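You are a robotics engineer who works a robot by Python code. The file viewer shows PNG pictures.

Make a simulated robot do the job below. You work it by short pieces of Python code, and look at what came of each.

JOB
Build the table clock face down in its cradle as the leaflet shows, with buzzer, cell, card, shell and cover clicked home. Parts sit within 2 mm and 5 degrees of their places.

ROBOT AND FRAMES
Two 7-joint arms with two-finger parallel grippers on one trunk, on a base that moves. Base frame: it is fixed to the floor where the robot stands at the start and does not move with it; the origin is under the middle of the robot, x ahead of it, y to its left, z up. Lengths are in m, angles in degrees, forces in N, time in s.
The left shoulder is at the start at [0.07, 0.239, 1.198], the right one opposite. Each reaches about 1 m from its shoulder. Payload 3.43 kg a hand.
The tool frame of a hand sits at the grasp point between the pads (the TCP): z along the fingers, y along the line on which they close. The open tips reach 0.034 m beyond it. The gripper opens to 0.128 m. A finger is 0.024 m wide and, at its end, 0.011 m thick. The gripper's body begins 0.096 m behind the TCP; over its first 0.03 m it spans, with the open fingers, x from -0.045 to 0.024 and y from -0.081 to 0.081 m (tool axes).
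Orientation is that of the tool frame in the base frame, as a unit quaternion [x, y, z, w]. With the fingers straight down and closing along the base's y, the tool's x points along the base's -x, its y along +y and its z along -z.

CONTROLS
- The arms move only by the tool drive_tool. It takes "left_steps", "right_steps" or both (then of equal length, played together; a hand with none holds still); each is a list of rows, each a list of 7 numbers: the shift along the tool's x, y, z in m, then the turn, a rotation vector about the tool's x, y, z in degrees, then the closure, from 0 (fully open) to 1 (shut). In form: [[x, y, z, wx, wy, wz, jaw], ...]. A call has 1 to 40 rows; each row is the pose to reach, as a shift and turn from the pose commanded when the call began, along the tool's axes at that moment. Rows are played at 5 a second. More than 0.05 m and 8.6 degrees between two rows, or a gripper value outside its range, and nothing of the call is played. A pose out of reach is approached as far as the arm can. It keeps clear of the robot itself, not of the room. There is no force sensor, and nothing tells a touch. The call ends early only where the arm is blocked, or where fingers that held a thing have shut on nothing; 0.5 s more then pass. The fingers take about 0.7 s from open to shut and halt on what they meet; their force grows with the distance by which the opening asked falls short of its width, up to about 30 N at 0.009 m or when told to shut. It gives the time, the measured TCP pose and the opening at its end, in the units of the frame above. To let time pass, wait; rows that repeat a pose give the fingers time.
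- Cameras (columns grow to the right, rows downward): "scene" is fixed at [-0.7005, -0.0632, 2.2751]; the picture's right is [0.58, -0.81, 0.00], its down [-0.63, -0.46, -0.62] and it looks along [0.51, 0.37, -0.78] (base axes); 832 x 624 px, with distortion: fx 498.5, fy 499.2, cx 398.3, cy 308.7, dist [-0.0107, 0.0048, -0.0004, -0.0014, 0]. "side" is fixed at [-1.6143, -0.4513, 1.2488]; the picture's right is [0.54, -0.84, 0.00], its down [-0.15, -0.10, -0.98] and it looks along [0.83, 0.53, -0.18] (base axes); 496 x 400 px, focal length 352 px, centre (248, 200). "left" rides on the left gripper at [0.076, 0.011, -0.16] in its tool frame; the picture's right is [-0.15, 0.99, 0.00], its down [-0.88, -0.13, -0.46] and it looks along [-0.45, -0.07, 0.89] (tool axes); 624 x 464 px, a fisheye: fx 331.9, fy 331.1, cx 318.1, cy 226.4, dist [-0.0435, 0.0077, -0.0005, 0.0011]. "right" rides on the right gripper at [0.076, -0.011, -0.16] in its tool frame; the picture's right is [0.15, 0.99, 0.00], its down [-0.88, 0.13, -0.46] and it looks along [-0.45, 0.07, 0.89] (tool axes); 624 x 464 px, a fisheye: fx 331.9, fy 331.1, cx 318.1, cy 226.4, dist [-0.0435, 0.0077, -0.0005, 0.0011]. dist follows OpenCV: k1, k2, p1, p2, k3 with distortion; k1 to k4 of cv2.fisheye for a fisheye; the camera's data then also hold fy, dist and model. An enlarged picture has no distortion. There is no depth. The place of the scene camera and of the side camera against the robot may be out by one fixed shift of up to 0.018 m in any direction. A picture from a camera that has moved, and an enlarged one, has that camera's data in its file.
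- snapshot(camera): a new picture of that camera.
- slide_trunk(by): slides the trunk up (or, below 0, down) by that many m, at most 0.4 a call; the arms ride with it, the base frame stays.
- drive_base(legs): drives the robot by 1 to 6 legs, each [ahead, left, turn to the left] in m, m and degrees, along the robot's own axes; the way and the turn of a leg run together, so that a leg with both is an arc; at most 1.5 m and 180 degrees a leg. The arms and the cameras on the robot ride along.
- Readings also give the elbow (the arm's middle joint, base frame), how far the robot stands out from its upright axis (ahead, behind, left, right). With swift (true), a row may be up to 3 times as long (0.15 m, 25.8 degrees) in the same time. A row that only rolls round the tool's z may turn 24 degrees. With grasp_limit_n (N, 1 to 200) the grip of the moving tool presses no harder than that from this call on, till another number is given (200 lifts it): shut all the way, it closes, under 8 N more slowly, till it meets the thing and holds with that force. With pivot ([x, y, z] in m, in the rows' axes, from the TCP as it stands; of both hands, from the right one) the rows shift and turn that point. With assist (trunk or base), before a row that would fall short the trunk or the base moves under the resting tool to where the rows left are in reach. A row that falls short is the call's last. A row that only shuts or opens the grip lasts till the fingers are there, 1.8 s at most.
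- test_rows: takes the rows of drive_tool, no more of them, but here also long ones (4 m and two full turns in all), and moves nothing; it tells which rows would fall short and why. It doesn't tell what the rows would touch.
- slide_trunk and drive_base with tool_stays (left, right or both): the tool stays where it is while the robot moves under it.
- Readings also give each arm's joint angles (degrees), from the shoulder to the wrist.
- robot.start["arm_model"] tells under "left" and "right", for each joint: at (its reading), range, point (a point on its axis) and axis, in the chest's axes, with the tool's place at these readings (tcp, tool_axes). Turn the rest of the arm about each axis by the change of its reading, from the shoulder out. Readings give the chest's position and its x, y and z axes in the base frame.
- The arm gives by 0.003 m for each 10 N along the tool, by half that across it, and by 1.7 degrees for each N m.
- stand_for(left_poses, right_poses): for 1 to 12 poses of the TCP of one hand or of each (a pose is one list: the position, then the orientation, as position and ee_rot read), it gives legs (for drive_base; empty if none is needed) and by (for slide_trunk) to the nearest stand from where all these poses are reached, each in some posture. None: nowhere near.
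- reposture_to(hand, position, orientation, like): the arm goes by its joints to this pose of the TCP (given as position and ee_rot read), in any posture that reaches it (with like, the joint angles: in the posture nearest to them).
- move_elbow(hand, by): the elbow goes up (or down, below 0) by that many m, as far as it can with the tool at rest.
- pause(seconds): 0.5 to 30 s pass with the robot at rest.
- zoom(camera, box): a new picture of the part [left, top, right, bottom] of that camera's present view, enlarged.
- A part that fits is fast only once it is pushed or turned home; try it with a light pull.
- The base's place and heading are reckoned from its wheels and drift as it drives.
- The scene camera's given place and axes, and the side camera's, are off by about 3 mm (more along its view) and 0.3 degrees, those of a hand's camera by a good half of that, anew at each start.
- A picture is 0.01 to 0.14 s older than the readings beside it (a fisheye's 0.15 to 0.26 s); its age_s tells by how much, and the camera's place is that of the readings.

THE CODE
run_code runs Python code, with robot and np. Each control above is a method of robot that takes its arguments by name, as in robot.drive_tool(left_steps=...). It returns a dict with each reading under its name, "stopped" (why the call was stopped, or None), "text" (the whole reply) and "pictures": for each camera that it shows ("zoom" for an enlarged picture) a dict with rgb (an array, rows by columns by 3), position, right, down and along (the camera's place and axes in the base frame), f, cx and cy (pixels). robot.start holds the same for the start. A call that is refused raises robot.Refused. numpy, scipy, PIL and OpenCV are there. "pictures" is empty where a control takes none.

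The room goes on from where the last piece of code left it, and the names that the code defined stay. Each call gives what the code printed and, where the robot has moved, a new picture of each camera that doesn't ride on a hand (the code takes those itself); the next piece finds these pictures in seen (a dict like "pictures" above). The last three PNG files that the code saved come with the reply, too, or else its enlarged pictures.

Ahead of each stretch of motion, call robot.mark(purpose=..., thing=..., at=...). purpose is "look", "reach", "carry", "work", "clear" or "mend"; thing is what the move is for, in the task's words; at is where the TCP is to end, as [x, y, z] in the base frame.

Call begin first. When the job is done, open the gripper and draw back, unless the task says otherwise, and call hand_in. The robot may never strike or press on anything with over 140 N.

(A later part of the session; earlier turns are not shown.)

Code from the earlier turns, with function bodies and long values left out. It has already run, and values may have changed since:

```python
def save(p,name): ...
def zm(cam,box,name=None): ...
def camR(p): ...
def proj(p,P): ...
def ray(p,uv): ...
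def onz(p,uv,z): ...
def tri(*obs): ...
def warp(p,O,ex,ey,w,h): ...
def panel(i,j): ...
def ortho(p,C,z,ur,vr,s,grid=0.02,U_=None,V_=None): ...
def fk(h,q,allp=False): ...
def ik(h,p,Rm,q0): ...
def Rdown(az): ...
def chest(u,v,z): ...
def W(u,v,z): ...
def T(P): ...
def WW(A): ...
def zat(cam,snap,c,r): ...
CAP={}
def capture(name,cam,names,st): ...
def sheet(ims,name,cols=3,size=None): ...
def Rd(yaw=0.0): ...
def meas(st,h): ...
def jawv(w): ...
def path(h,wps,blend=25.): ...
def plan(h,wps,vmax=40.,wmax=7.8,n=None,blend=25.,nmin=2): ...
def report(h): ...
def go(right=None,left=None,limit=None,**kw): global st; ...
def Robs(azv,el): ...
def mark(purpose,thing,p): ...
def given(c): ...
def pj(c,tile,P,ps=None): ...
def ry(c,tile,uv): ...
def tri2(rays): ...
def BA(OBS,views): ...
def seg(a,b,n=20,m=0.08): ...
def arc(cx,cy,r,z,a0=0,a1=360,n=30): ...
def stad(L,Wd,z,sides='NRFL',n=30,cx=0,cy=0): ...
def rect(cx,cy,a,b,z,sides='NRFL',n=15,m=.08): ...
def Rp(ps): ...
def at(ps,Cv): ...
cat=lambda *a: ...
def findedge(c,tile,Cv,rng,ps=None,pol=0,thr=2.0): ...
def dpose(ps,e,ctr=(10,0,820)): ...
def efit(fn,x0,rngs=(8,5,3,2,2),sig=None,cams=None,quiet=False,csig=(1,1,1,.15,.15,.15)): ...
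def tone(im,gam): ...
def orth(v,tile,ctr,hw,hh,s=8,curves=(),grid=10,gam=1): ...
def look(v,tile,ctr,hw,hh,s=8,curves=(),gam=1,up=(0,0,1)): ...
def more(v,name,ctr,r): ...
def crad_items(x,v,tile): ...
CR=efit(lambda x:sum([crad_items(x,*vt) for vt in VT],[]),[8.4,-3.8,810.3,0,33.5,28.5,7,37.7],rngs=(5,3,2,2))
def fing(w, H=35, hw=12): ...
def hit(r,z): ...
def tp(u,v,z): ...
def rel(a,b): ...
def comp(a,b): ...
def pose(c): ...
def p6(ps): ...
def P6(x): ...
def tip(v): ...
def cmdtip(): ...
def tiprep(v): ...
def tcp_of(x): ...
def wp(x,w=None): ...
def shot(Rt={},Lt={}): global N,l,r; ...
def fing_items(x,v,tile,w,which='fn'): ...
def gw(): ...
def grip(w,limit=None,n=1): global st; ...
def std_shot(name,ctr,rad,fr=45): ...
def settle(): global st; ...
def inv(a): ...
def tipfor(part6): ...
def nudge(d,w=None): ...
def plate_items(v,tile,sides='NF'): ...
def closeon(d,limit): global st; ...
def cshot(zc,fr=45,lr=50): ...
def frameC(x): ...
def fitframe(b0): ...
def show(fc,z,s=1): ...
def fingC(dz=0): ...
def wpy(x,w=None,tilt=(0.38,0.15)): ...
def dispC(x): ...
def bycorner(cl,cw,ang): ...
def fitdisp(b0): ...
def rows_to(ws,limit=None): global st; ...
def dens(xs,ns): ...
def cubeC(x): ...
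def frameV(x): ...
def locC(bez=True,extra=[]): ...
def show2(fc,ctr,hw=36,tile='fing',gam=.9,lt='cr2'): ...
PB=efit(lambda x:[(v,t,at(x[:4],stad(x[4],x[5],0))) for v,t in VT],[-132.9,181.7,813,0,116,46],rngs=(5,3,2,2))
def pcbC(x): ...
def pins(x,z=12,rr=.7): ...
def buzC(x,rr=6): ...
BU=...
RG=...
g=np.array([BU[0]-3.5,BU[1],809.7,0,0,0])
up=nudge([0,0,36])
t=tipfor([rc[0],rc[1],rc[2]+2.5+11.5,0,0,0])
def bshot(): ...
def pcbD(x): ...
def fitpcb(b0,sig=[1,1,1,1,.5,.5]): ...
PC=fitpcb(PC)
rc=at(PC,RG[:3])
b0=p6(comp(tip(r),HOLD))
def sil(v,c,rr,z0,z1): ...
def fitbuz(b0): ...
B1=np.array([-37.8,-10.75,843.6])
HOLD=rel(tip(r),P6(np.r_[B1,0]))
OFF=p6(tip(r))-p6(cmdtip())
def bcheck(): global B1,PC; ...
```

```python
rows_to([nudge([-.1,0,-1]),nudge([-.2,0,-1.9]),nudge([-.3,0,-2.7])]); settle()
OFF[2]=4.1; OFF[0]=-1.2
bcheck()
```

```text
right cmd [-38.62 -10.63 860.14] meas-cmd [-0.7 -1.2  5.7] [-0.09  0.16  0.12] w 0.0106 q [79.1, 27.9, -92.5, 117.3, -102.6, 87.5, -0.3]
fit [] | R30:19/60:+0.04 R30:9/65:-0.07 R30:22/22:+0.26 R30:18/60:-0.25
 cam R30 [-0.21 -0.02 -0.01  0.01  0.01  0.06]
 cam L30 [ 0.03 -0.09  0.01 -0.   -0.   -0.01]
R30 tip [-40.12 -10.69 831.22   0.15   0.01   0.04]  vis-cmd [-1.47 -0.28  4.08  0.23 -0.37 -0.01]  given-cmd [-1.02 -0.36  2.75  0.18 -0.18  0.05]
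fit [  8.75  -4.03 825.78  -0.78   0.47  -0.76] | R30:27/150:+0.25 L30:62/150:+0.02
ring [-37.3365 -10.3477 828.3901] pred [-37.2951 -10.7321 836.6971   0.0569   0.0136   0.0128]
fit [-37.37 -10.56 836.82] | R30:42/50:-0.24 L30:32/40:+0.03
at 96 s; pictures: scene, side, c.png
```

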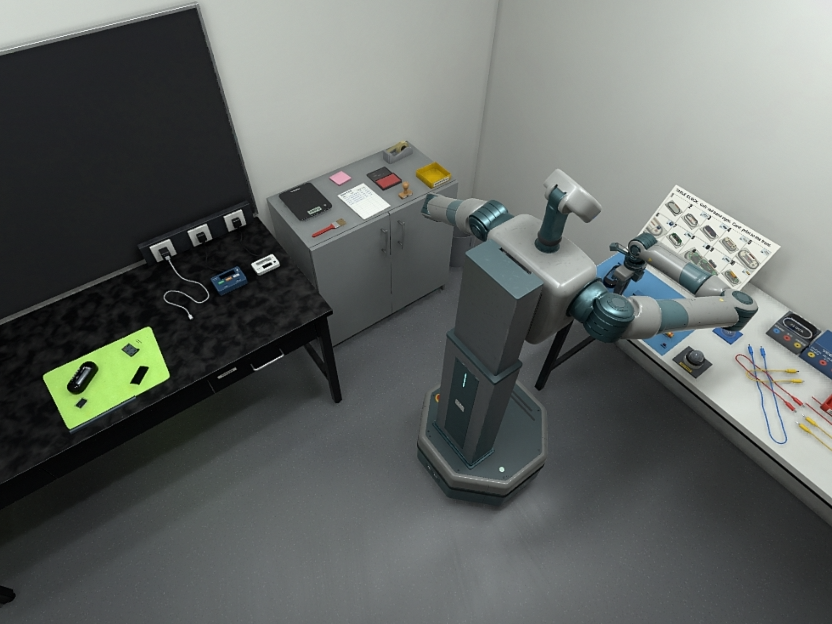

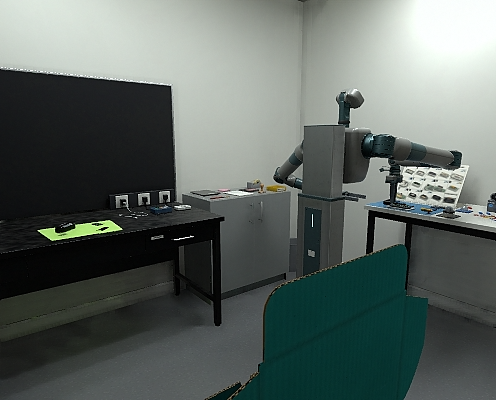

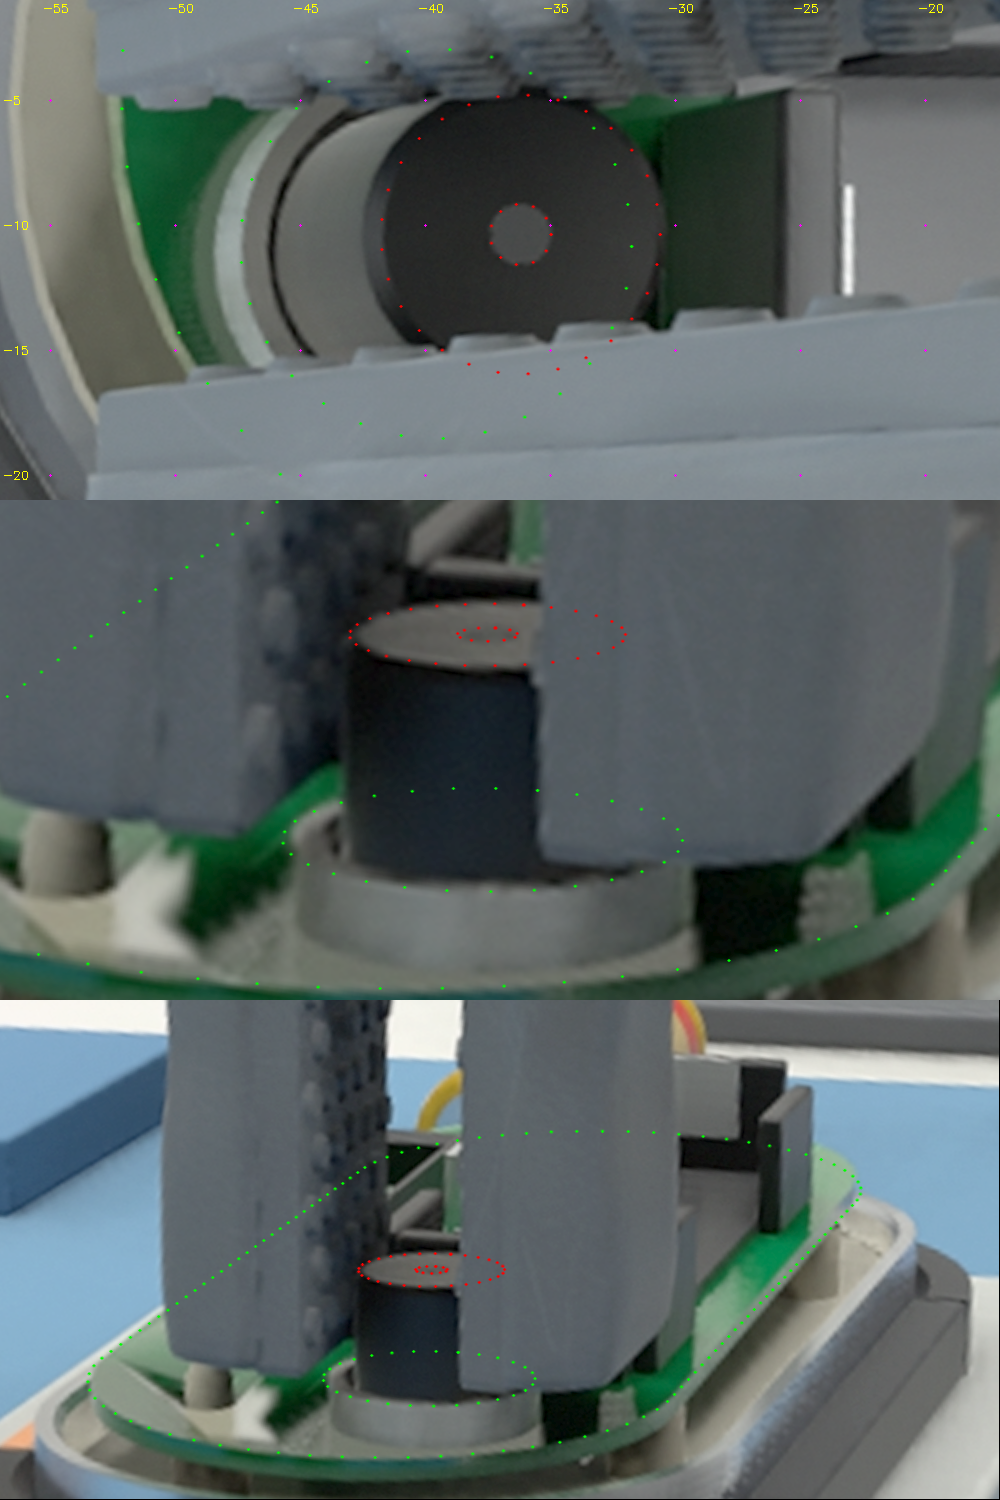

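```python
rows_to([nudge([.1,0,1.8]),nudge([.2,0,3.5]),nudge([.2,0,4.9])]); settle()
OFF[2]=0.7; OFF[0]=-1.6
PC=np.array([8.74,-3.95,826.3,-.06,0,.5])
bcheck()
```

```text
right cmd [-38.42 -10.63 865.04] meas-cmd [-0.3 -1.   1.1] [-0.02  0.26  0.12] w 0.0106 q [79.1, 28.1, -92.4, 117.5, -102.6, 87.5, -0.3]
fit [] | R31:19/60:+0.10 R31:11/65:-0.24 R31:22/22:+0.13 R31:18/60:-0.26
 cam R31 [ 0.85 -0.04 -0.7  -0.01  0.01  0.07]
 cam L31 [-0.02  0.2   0.07  0.   -0.01  0.02]
R31 tip [-39.25 -10.78 832.02   0.17  -0.02   0.04]  vis-cmd [-0.8  -0.37 -0.02  0.25 -0.4  -0.01]  given-cmd [-0.6  -0.96 -1.5   0.14 -0.23  0.16]
fit [  8.41  -4.22 826.46   0.03  -0.    -0.38] | R31:25/150:-0.10 L31:87/150:+0.02
ring [-37.5666 -11.1655 829.4241] pred [-36.4248 -10.8185 837.5003   0.0732  -0.0149   0.0103]
fit [-36.42 -10.64 837.43] | R31:42/50:-0.20 L31:33/40:-0.02
at 97 s; pictures: scene, side, c.png
```

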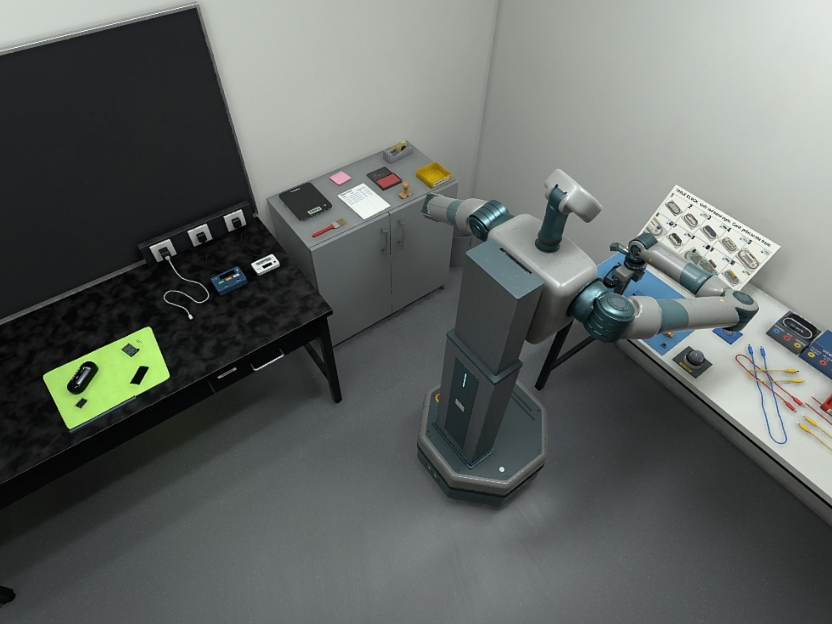

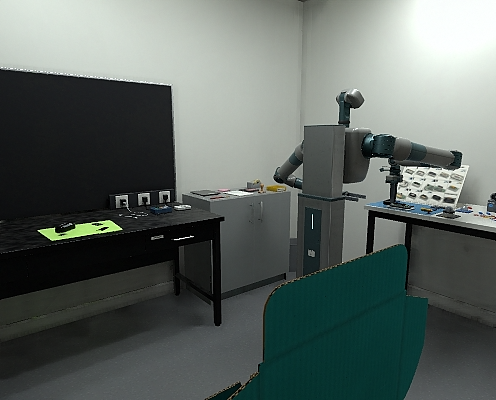

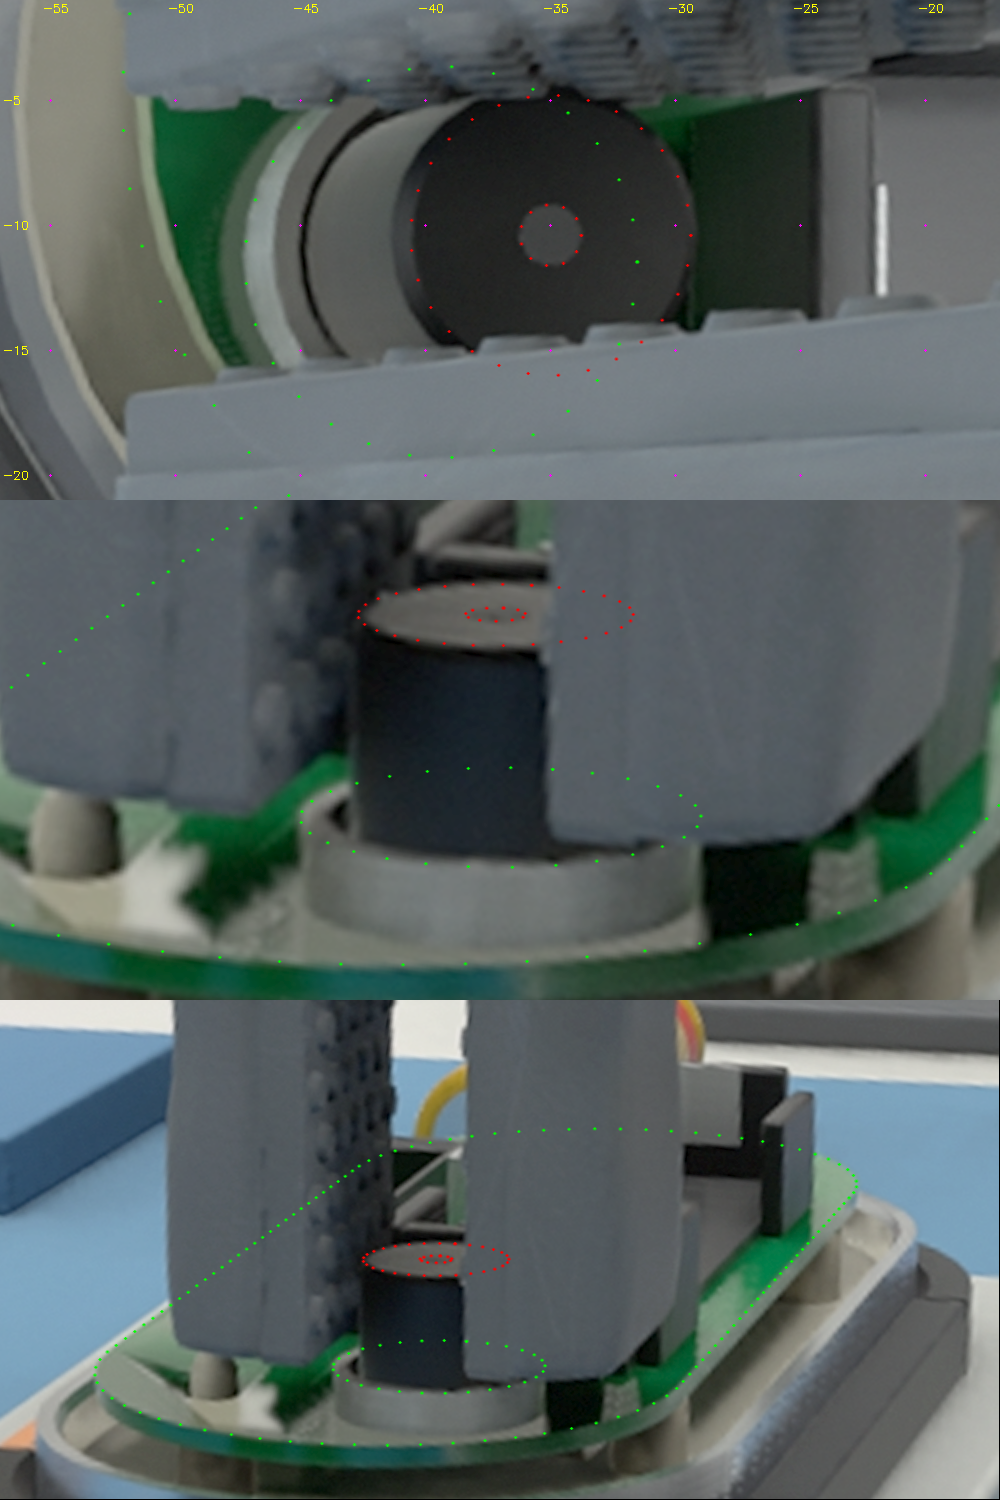

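```python
rows_to([nudge([-.3,0,.6]),nudge([-.6,0,1.1])]); settle()
OFF[2]=0.1; OFF[0]=-1.0
PC=np.array([9,-3.95,827.3,-.06,0,-.3])
bcheck()
```

```text
right cmd [-39.02 -10.63 866.14] meas-cmd [-1.9 -1.6  1. ] [-0.02  0.26  0.12] w 0.0106 q [79.2, 28.0, -92.3, 117.5, -102.4, 87.6, -0.2]
fit [] | R32:19/60:+0.05 R32:10/65:-0.10 R32:20/22:+0.17 R32:18/60:-0.18
 cam R32 [ 0.36 -0.14 -0.1  -0.    0.01  0.03]
 cam L32 [-0.02 -0.02 -0.08 -0.    0.01  0.  ]
R32 tip [-39.74 -10.9  833.12   0.12  -0.01   0.04]  vis-cmd [-0.68 -0.48 -0.02  0.2  -0.39 -0.01]  given-cmd [ 1.14 -0.26 -0.79  0.2  -0.11  0.02]
fit [  9.18  -4.09 827.44  -0.25   0.15  -0.37] | R32:26/150:-0.07 L32:84/150:+0.00
ring [-36.831  -10.8279 830.4001] pred [-36.909  -10.9378 838.6007   0.03    -0.0013   0.01  ]
fit [-37.02 -10.78 838.79] | R32:43/50:-0.13 L32:32/40:-0.08
at 99 s; pictures: scene, side, c.png
```

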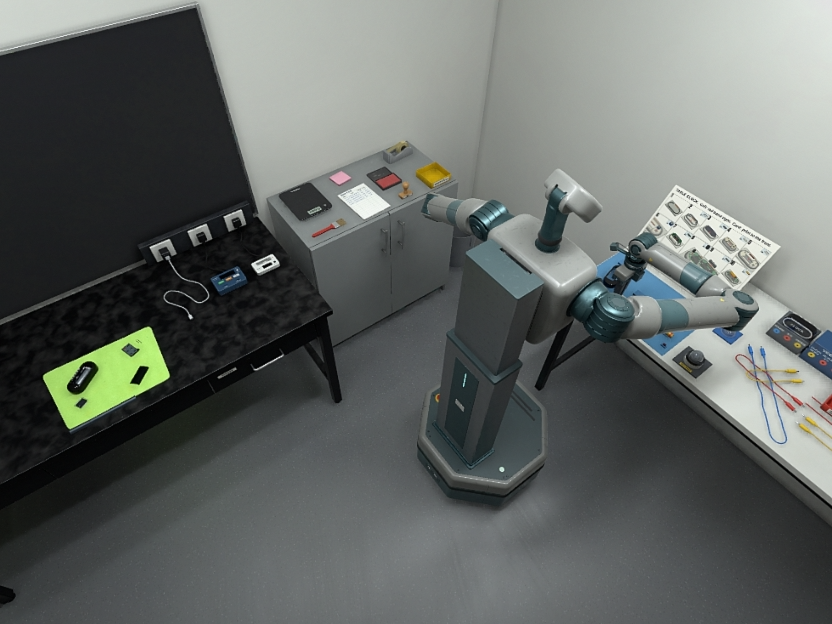

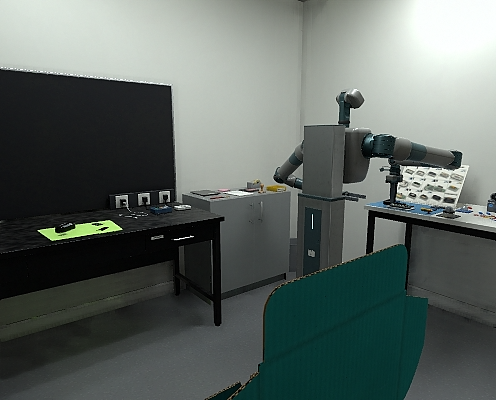

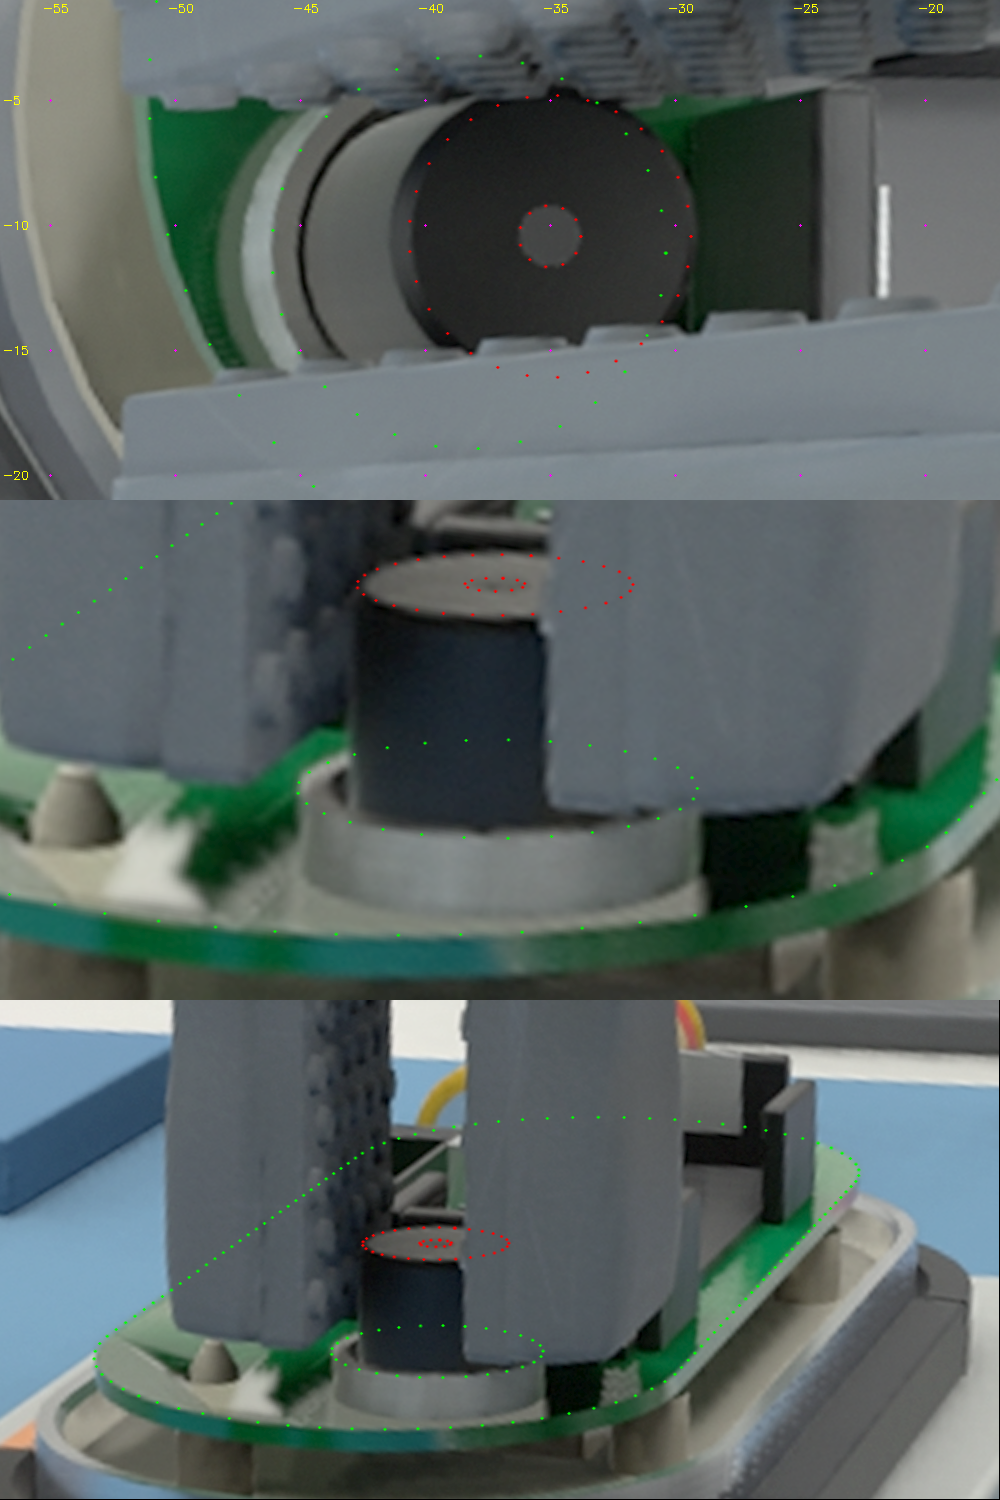

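```python
def keyT(x,rr=2.0): return cat(*[at(x,arc(k*9.6,0,rr,0,n=12)) for k in range(-2,3)])
KE=np.array([152.5,147.05,819.8,14.45])
more(l,'keys',(152,147,812),40); more(l,'cell',(156,28,812),45)
VT=[('R0','keys'),('L0','keys'),('R1','keys'),('R11','keys'),('R15','keys')]
def keyB(x,a=48,b=7,h1=4.5,h2=17): return cat(at(x,rect(0,0,a,b,-h1,m=0)),at(x,rect(0,0,a,b,-h2,m=0)))
sheet([orth(v,t,KE[:3]-[0,0,4.5],32,18,10,[keyT(KE),keyB(KE)],gam=.8) for v,t in VT]+[look('L1','keys',KE[:3]-[0,0,8],22,12.4,14.5,[keyT(KE),keyB(KE)],gam=.8)],'a.png',2)
P25=np.array([7.69,-3.81,825.79,-.16])
def pock(x): return [at(x,rect(0,15.5,52,10.6,5,m=0)),at(x,rect(0,15.5,48.8,7.8,4.3,m=0)),at(x,rect(14.5,5.3,14.6,4.2,7,m=0)),at(x,rect(14.5,5.3,11.6,1.3,6.3,m=0))]
sheet([orth('L0','pcb',PB[:3]+[0,8,5],32,16,20,pock(PB[:4]),gam=.7,grid=5),orth('R23','pcbM',PB[:3]+[0,8,5],32,16,20,pock(PB[:4]),gam=.7,grid=5)],'b.png',1)
sheet([look('L14','pcbR',PB[:3]+[10,8,5],30,12,20,pock(PB[:4]),gam=.6),look('L14','pcbL',PB[:3]+[-20,8,5],30,12,20,pock(PB[:4]),gam=.6)],'c.png',1)
```

```text
at 99 s; pictures: a.png, b.png, c.png
```

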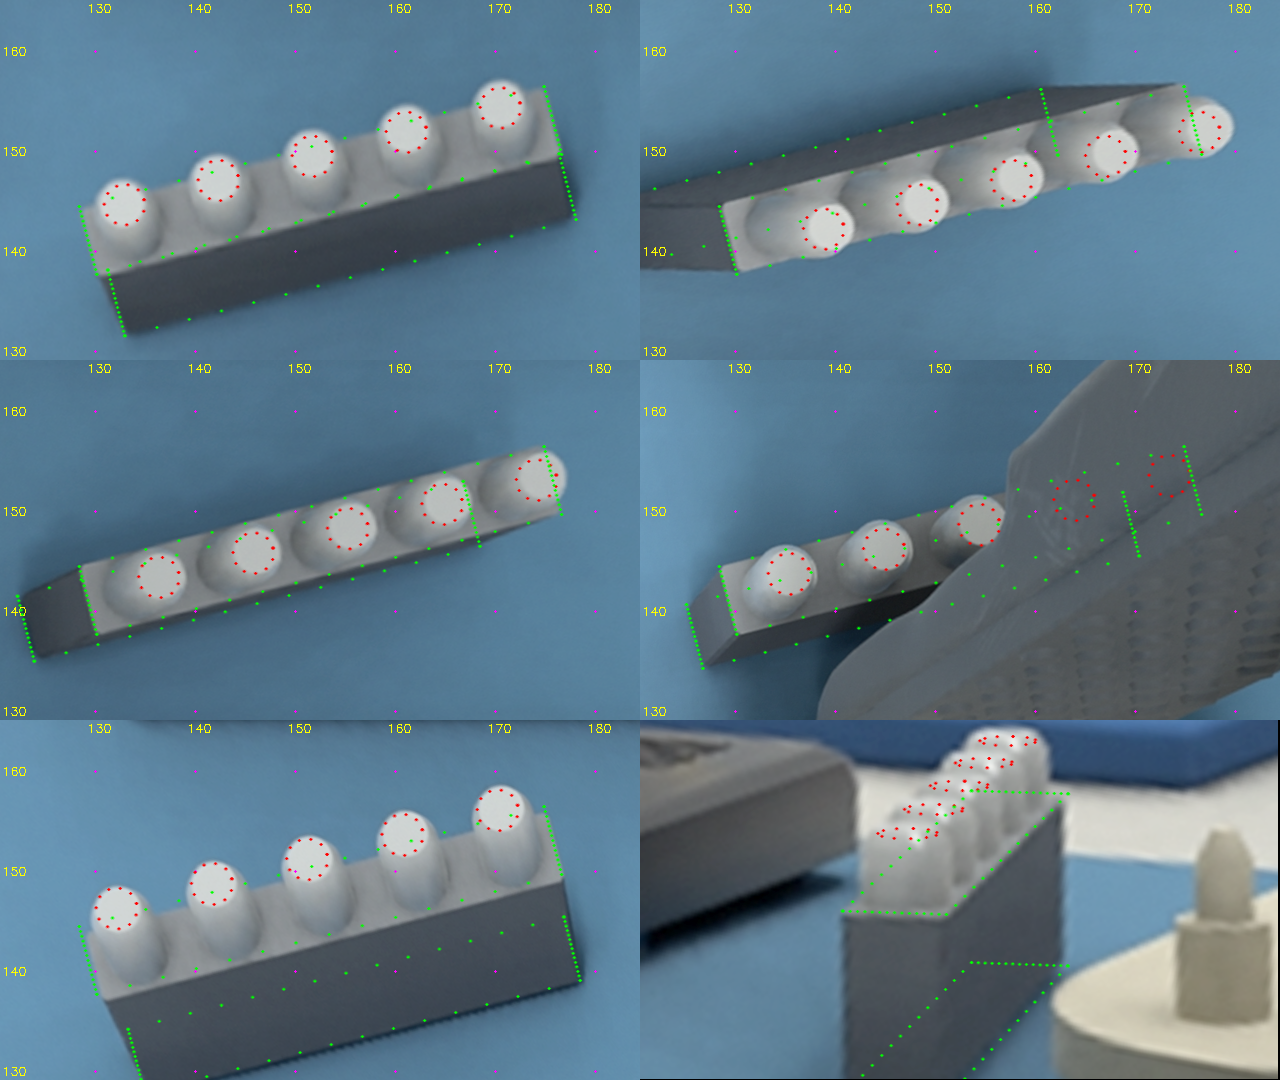

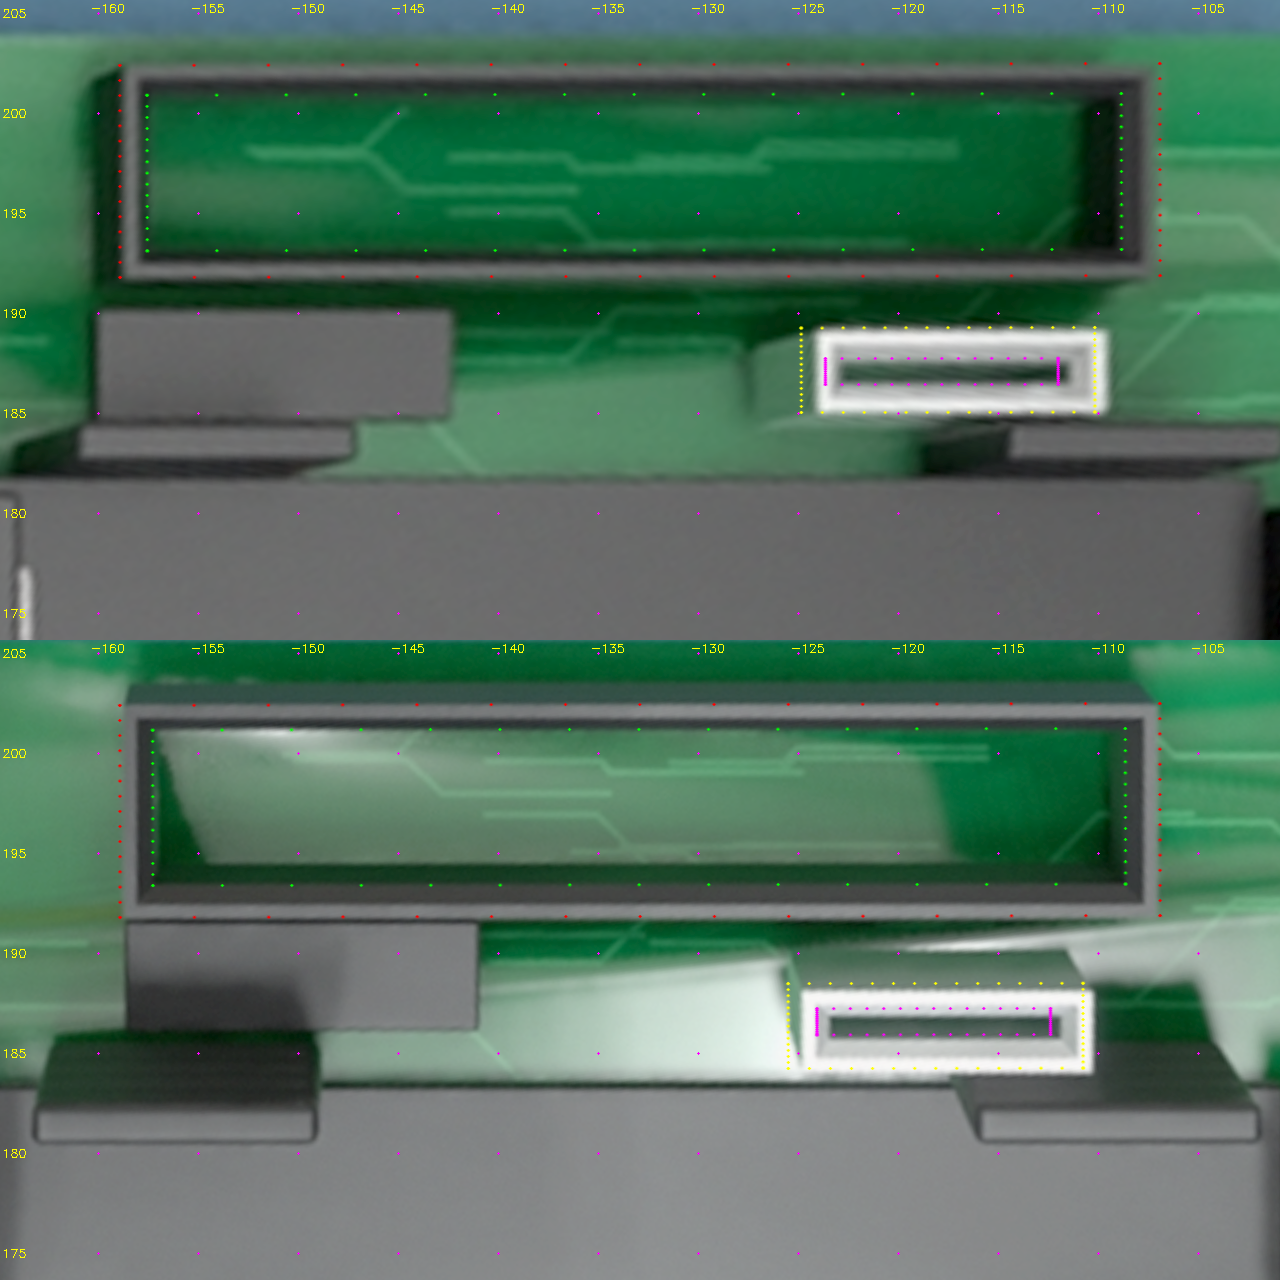

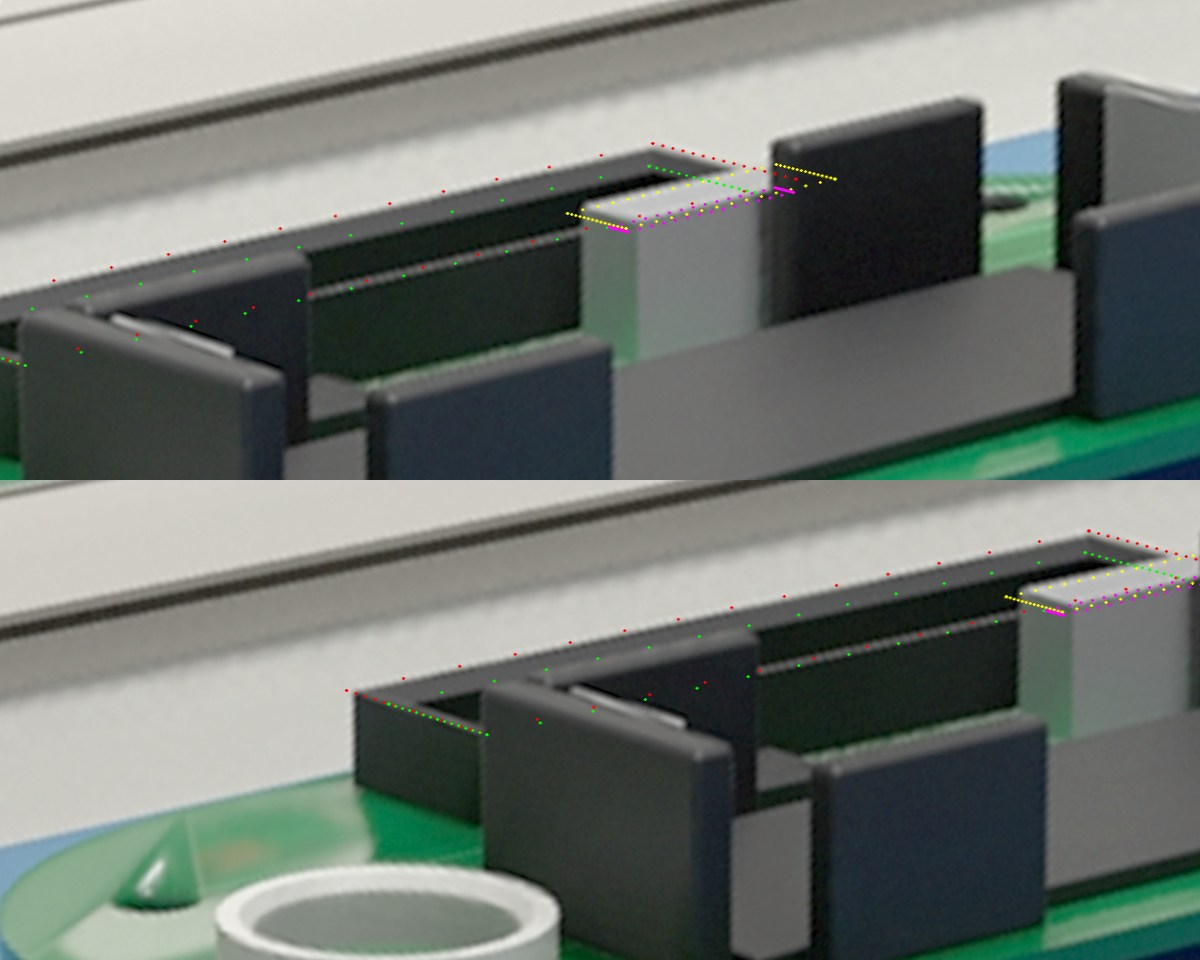

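```python
rows_to([nudge([-.1,0,-1]),nudge([-.1,0,-1.9])])
mark('clear','buzzer',tp(-40,-11,855))
grip(17)
KE=np.array([152.5,147.0,820.05,14.45])
OFF=np.array([-1.0,-1.0,1.2,0.0,-.35,-.2])
mark('reach','key strip',tp(KE[0],KE[1],811.1))
go(right=[nudge([0,0,24]),wp((KE[0],KE[1],848,KE[3])),wp((KE[0],KE[1],823,KE[3]))],vmax=35,blend=10); settle()
shot({'keys':((152,147,815),34),'cover':((165,193,812),52),'cell':((156,28,815),45)},{'cr2':((8,-2,824),50),'keys':((152,155,815),55)})
efit(lambda x:[(r,'keys',keyT(KE),-1),(r,'keys',at(KE,rect(0,0,47.8,6.9,-4.9)))],[],rngs=(16,10,6,4,3,2),cams=[r],csig=(2,2,.4,.1,.1,.2))
efit(lambda x:crad_items(CR,l,'cr2')[2:3],[],rngs=(3,2),cams=[l],csig=(.2,.2,.2,.02,.02,.02))
tiprep(r)
PC=efit(lambda x:[(l,'cr2',pcbD(x))],[9,-4.05,825.8,-.1,0,0],rngs=(4,3,2),sig=[.5,1,1,.3,.3,.3])
fc=[keyT(KE),at(KE,rect(0,0,47.8,6.9,-4.9)),pcbD(PC)]+fingC()
sheet([orth(r,'keys',KE[:3]-[0,0,5],30,22,9.5,fc,gam=.8),look(l,'keys',KE[:3],30,22,9.5,fc,gam=.7),look(l,'cr2',(8,-4,825),44,32,6.45,fc,gam=.7),look(l,'keys',(150,190,808),30,22,9.5,gam=.6)],'c.png',2)
```

```text
right cmd [-39.12 -10.63 864.24] meas-cmd [ 0.  -0.3  1.8] [-0.02  0.26  0.12] w 0.0106 q [79.2, 28.0, -92.4, 117.4, -102.5, 87.5, -0.2]
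grip 0.0166 None 99.9
right cmd [153.62 147.8  854.8 ] meas-cmd [-0.3 -2.   0.8] [ 0.06 -0.16 -0.07] w 0.0166 q [80.5, 41.8, -91.2, 90.8, -97.6, 82.1, -54.8]
t 102.8 rows 12
fit [] | R33:8/60:-1.27 R33:41/60:-0.30
 cam R33 [ 0.28  0.46 -0.67 -0.02  0.09 -0.04]
fit [] | L33:54/58:-0.04
 cam L33 [ 0.04 -0.05  0.04  0.   -0.   -0.  ]
R33 tip [152.5  147.32 822.21  14.41  -0.02   0.09]  vis-cmd [-1.   -0.68  0.41 -0.04 -0.37 -0.11]  given-cmd [-0.18 -1.63 -0.66 -0.04 -0.05 -0.2 ]
fit [  8.88  -4.15 825.88  -0.28   0.06  -0.09] | L33:96/150:-0.13
at 103 s; pictures: scene, side, c.png
```

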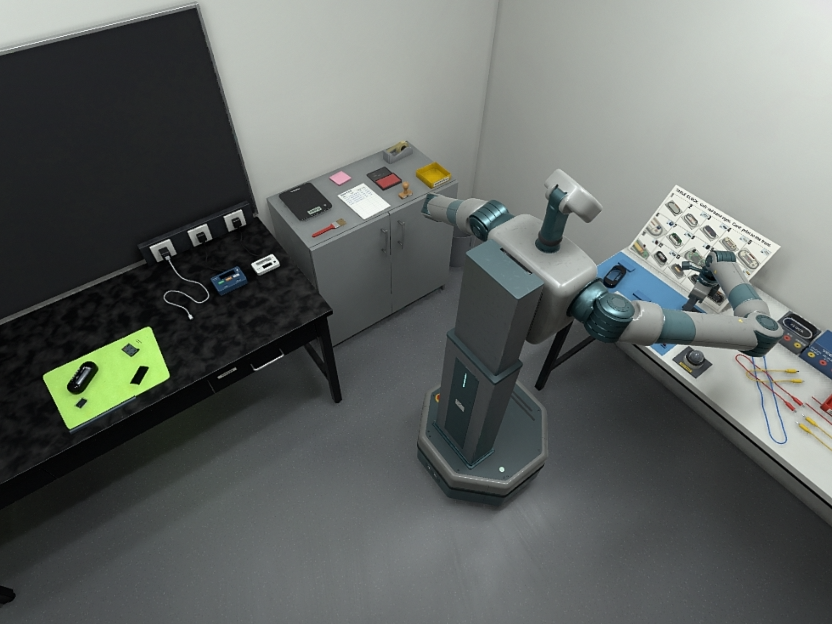

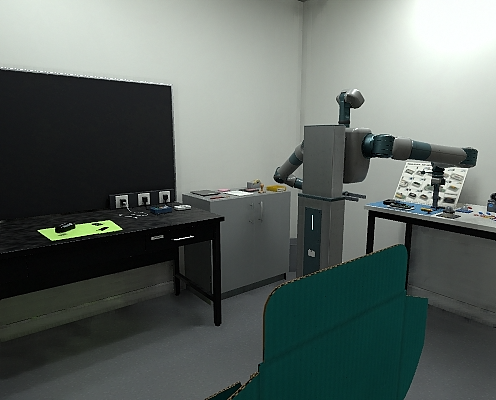

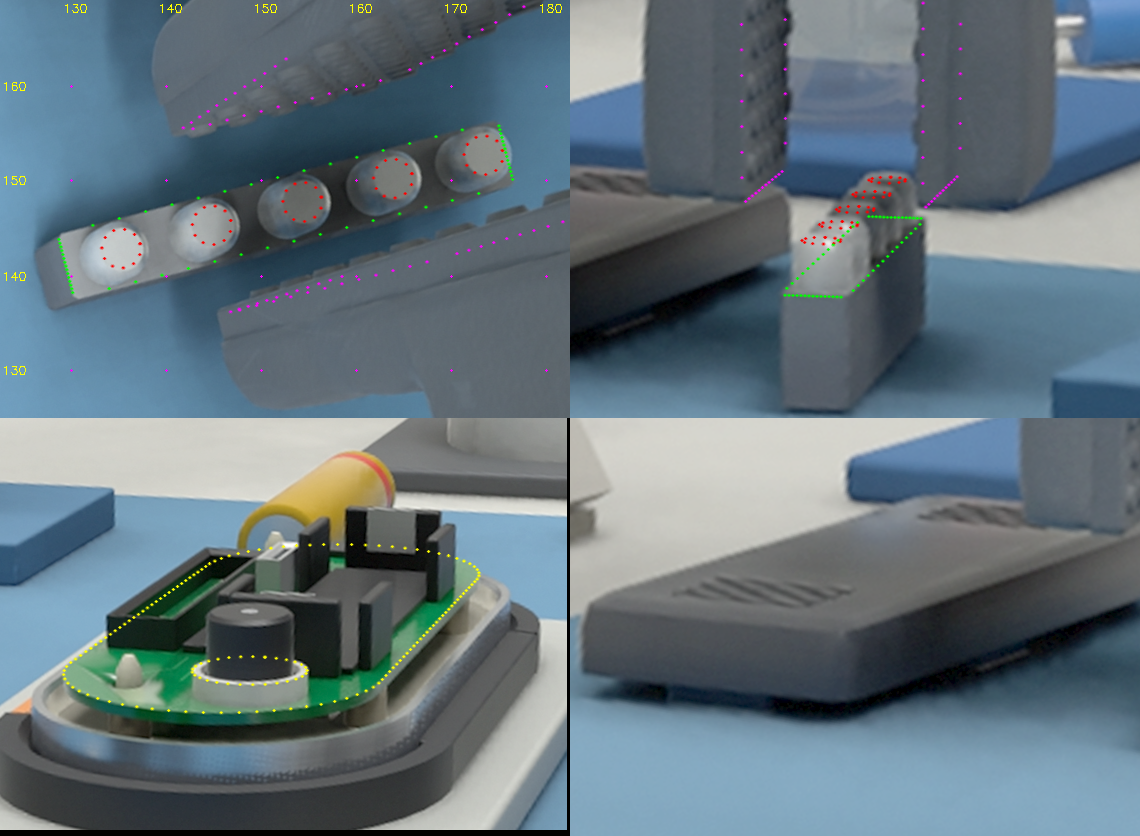

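```python
OFF=p6(tip(r))-p6(cmdtip())
g=np.array([KE[0],KE[1],810.8,KE[3],0,0])
go(right=[wp(g)],vmax=10)
closeon([0,0,0],12)
assert 4.5<gw()<8.5
HOLD=rel(P6(g),P6(KE))
pk=at(PC,np.array([0.05,15.5,5.0]))
mark('carry','key strip',tp(pk[0],pk[1],834))
up=nudge([0,0,42]); OFF=np.array([-1.5,-0.6,0.9,0.1,-0.4,-0.06]); t=tipfor([pk[0],pk[1],pk[2]+2.2+17.2,PC[3],0,0])
go(right=[up,wp(t+[0,0,14,0,0,0]),wp(t)],vmax=28,blend=10); settle()
def kshot(): shot({'cradle':((8,-2,824),80),'fing':((10,10,840),36)},{'cr2':((8,-2,828),50),'near':((8,11,838),32)}); locC()
kshot()
def pcbE(x): return cat(at(x,stad(115.85,46.05,0)),at(x,arc(RG[0],RG[1],RG[3],RG[2])),at(x,rect(0.05,15.5,51.8,10.6,5)),at(x,rect(15.1,5.1,14.6,4.2,7.1)))
def fitpcb(b0,sig=[1,1,1,1,.3,.3]): return efit(lambda x:[(r,'cradle',pcbE(x)),(l,'cr2',pcbE(x))],np.r_[b0,np.zeros(6-len(b0))],rngs=(5,4,3,2),sig=sig)
PC=fitpcb(PC); pk=at(PC,np.array([0.05,15.5,5.0])); b0=p6(comp(tip(r),HOLD)); print('pocket',pk,'pred',b0)
def keyC(x): return at(x,rect(0,0,47.8,6.9,-4.9))
def fitkey(b0): return efit(lambda x:[(r,'fing',keyC(x)),(l,'near',cat(at(x,rect(0,0,47.8,6.9,-4.9,'NL')),at(x,seg((-23.9,3.45,-5),(-23.9,3.45,-11))),at(x,seg((-23.9,-3.45,-5),(-23.9,-3.45,-11)))))],b0,rngs=(6,4,3,2),sig=[2,2,2,1,.3,.3])
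B1=fitkey(b0)
show2([cat(keyC(B1),keyT(B1)),pcbE(PC),at(B1,rect(0,0,47.8,6.9,-17.2))],np.array([10,9,835]),34,lt='near',gam=.7)
```

```text
right cmd [153.56 147.46 843.39] meas-cmd [-0.4 -0.2  1.6] [ 0.09  0.03 -0.11] w 0.0166 q [79.6, 41.5, -91.4, 90.4, -98.3, 81.2, -54.8]
t 104.4 rows 4
grip 0.0061 None 105.4
right cmd [ 10.53  11.71 873.15] meas-cmd [-1.2 -1.2  0.5] [-0.43  0.1   0.26] w 0.0061 q [80.3, 34.2, -91.6, 116.5, -100.6, 87.1, -7.2]
t 108.2 rows 12
fit [] | R34:38/60:+0.51 R34:58/71:-0.06 R34:3/5:-0.11 R34:32/60:-0.35
 cam R34 [ 0.67 -0.44 -0.55 -0.07 -0.04  0.21]
 cam L34 [-0.01  0.02 -0.05 -0.    0.    0.  ]
R34 tip [  9.76  10.94 840.53  -0.07  -0.07  -0.04]  vis-cmd [-0.74 -1.    0.39  0.31 -0.47 -0.1 ]  given-cmd [-0.25  0.13 -0.54  0.3  -0.39 -0.08]
fit [  8.5   -4.23 826.08  -0.13   0.24  -0.19] | R34:141/270:+0.08 L34:170/270:+0.07
pocket [  8.5716  11.2498 831.1428] pred [  9.7579  10.9483 849.7841  -0.0683  -0.0708  -0.043 ]
fit [ 10.15  10.83 850.05  -0.45  -0.04  -0.19] | R34:26/60:-0.17 L34:47/70:+0.03
at 109 s; pictures: scene, side, c.png
```

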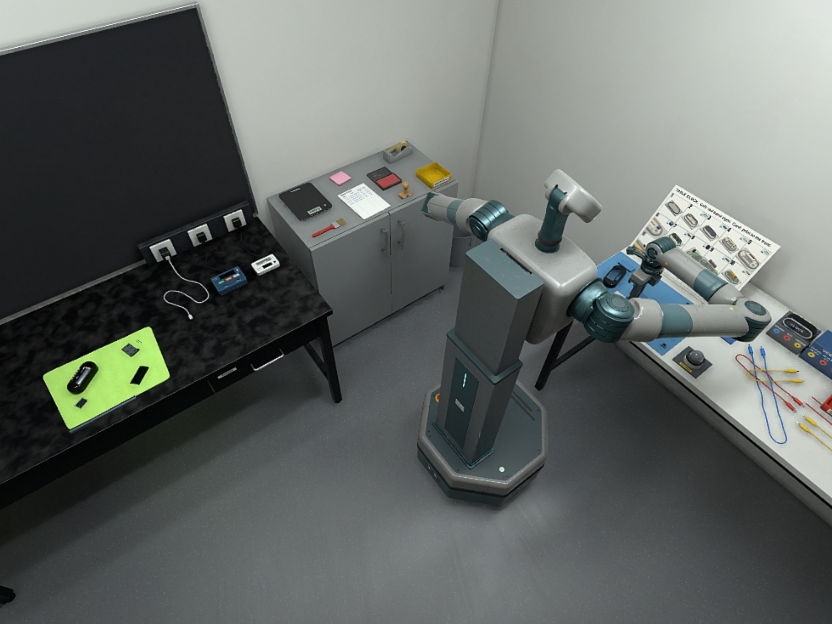

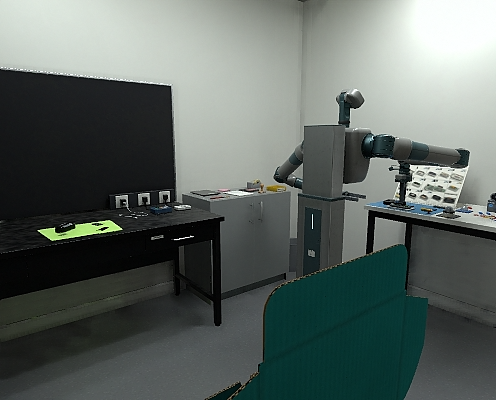

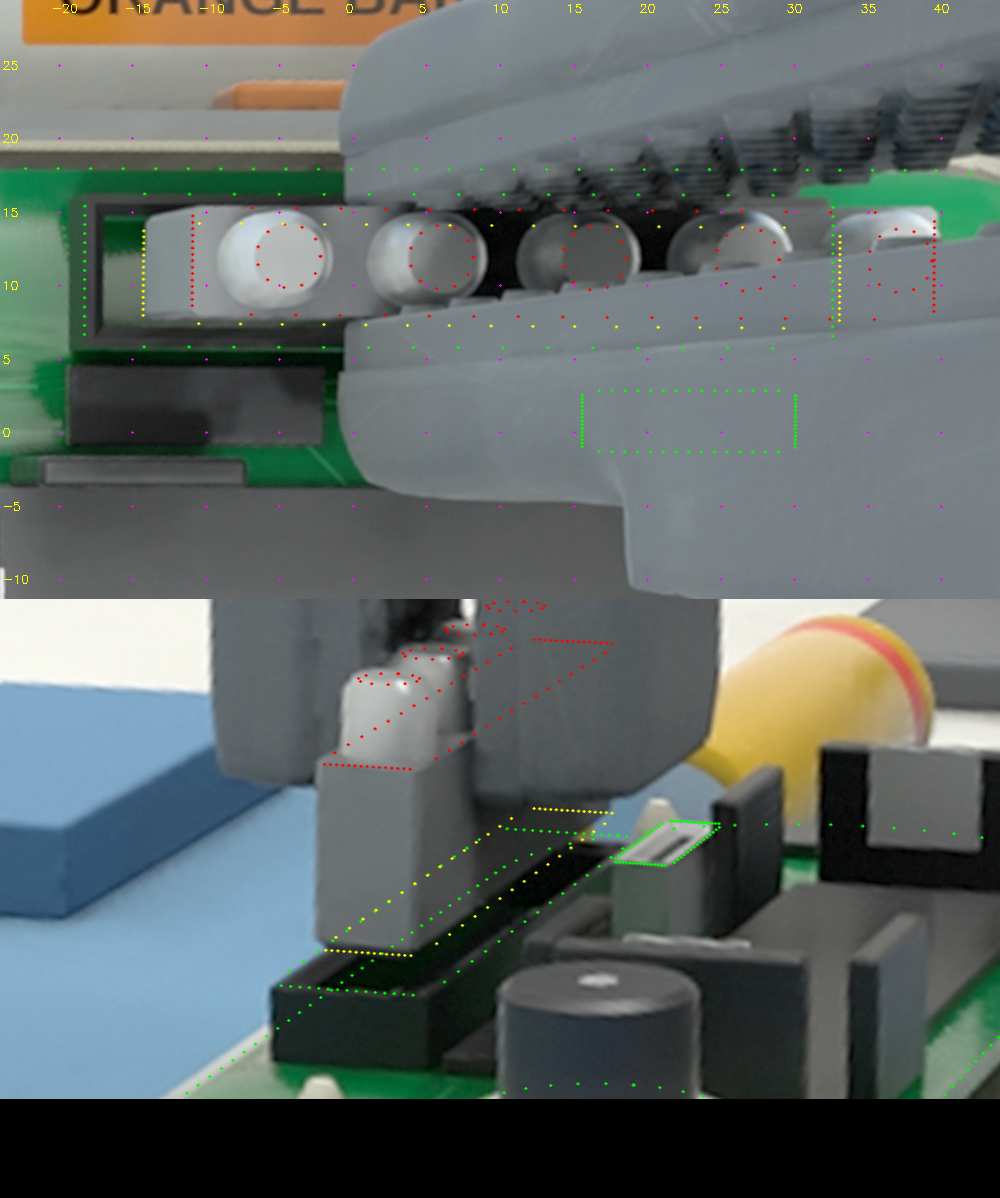

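```python
HOLD=rel(tip(r),P6([10.1,10.9,850.05,-.2,-.05,-.1])); OFF=p6(tip(r))-p6(cmdtip())
rows_to([nudge([-.9,.2,-.4]),nudge([-1.4,.3,-1.2]),nudge([-1.4,.3,-2.4]),nudge([-1.4,.3,-4.2]),nudge([-1.4,.3,-6]),nudge([-1.4,.3,-7.05])]); settle()
kshot(); PC=fitpcb(PC); pk=at(PC,np.array([0.05,15.5,5.0])); b0=p6(comp(tip(r),HOLD)); print('pocket',pk,'pred',b0); B1=fitkey(b0)
show2([cat(keyC(B1),keyT(B1)),pcbE(PC)],np.array([10,9,835]),34,lt='near',gam=.7)
```

```text
right cmd [  9.13  12.01 866.1 ] meas-cmd [-1.1 -1.2  1.6] [-0.43  0.1   0.26] w 0.0061 q [79.7, 33.9, -91.9, 116.1, -101.3, 86.7, -7.3]
fit [] | R35:35/60:+0.48 R35:56/71:+0.00 R35:6/7:+0.17 R35:30/60:-0.07
 cam R35 [-0.84 -0.1   0.25 -0.04 -0.02  0.06]
 cam L35 [ 0.01 -0.03 -0.01 -0.   -0.   -0.  ]
R35 tip [  7.57  11.09 833.75  -0.    -0.11  -0.06]  vis-cmd [-1.53 -1.15  0.65  0.38 -0.51 -0.12]  given-cmd [-1.35 -0.85 -0.18  0.31 -0.4  -0.09]
fit [  8.57  -3.8  825.57   0.02   0.05   0.  ] | R35:142/270:+0.15 L35:132/270:-0.03
pocket [  8.6117  11.6915 830.5841] pred [  7.8992  11.0594 843.2688  -0.1352  -0.0909  -0.1181]
fit [  7.93  11.01 843.33  -0.23   0.    -0.2 ] | R35:26/60:-0.07 L35:47/70:-0.12
at 111 s; pictures: scene, side, c.png
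```

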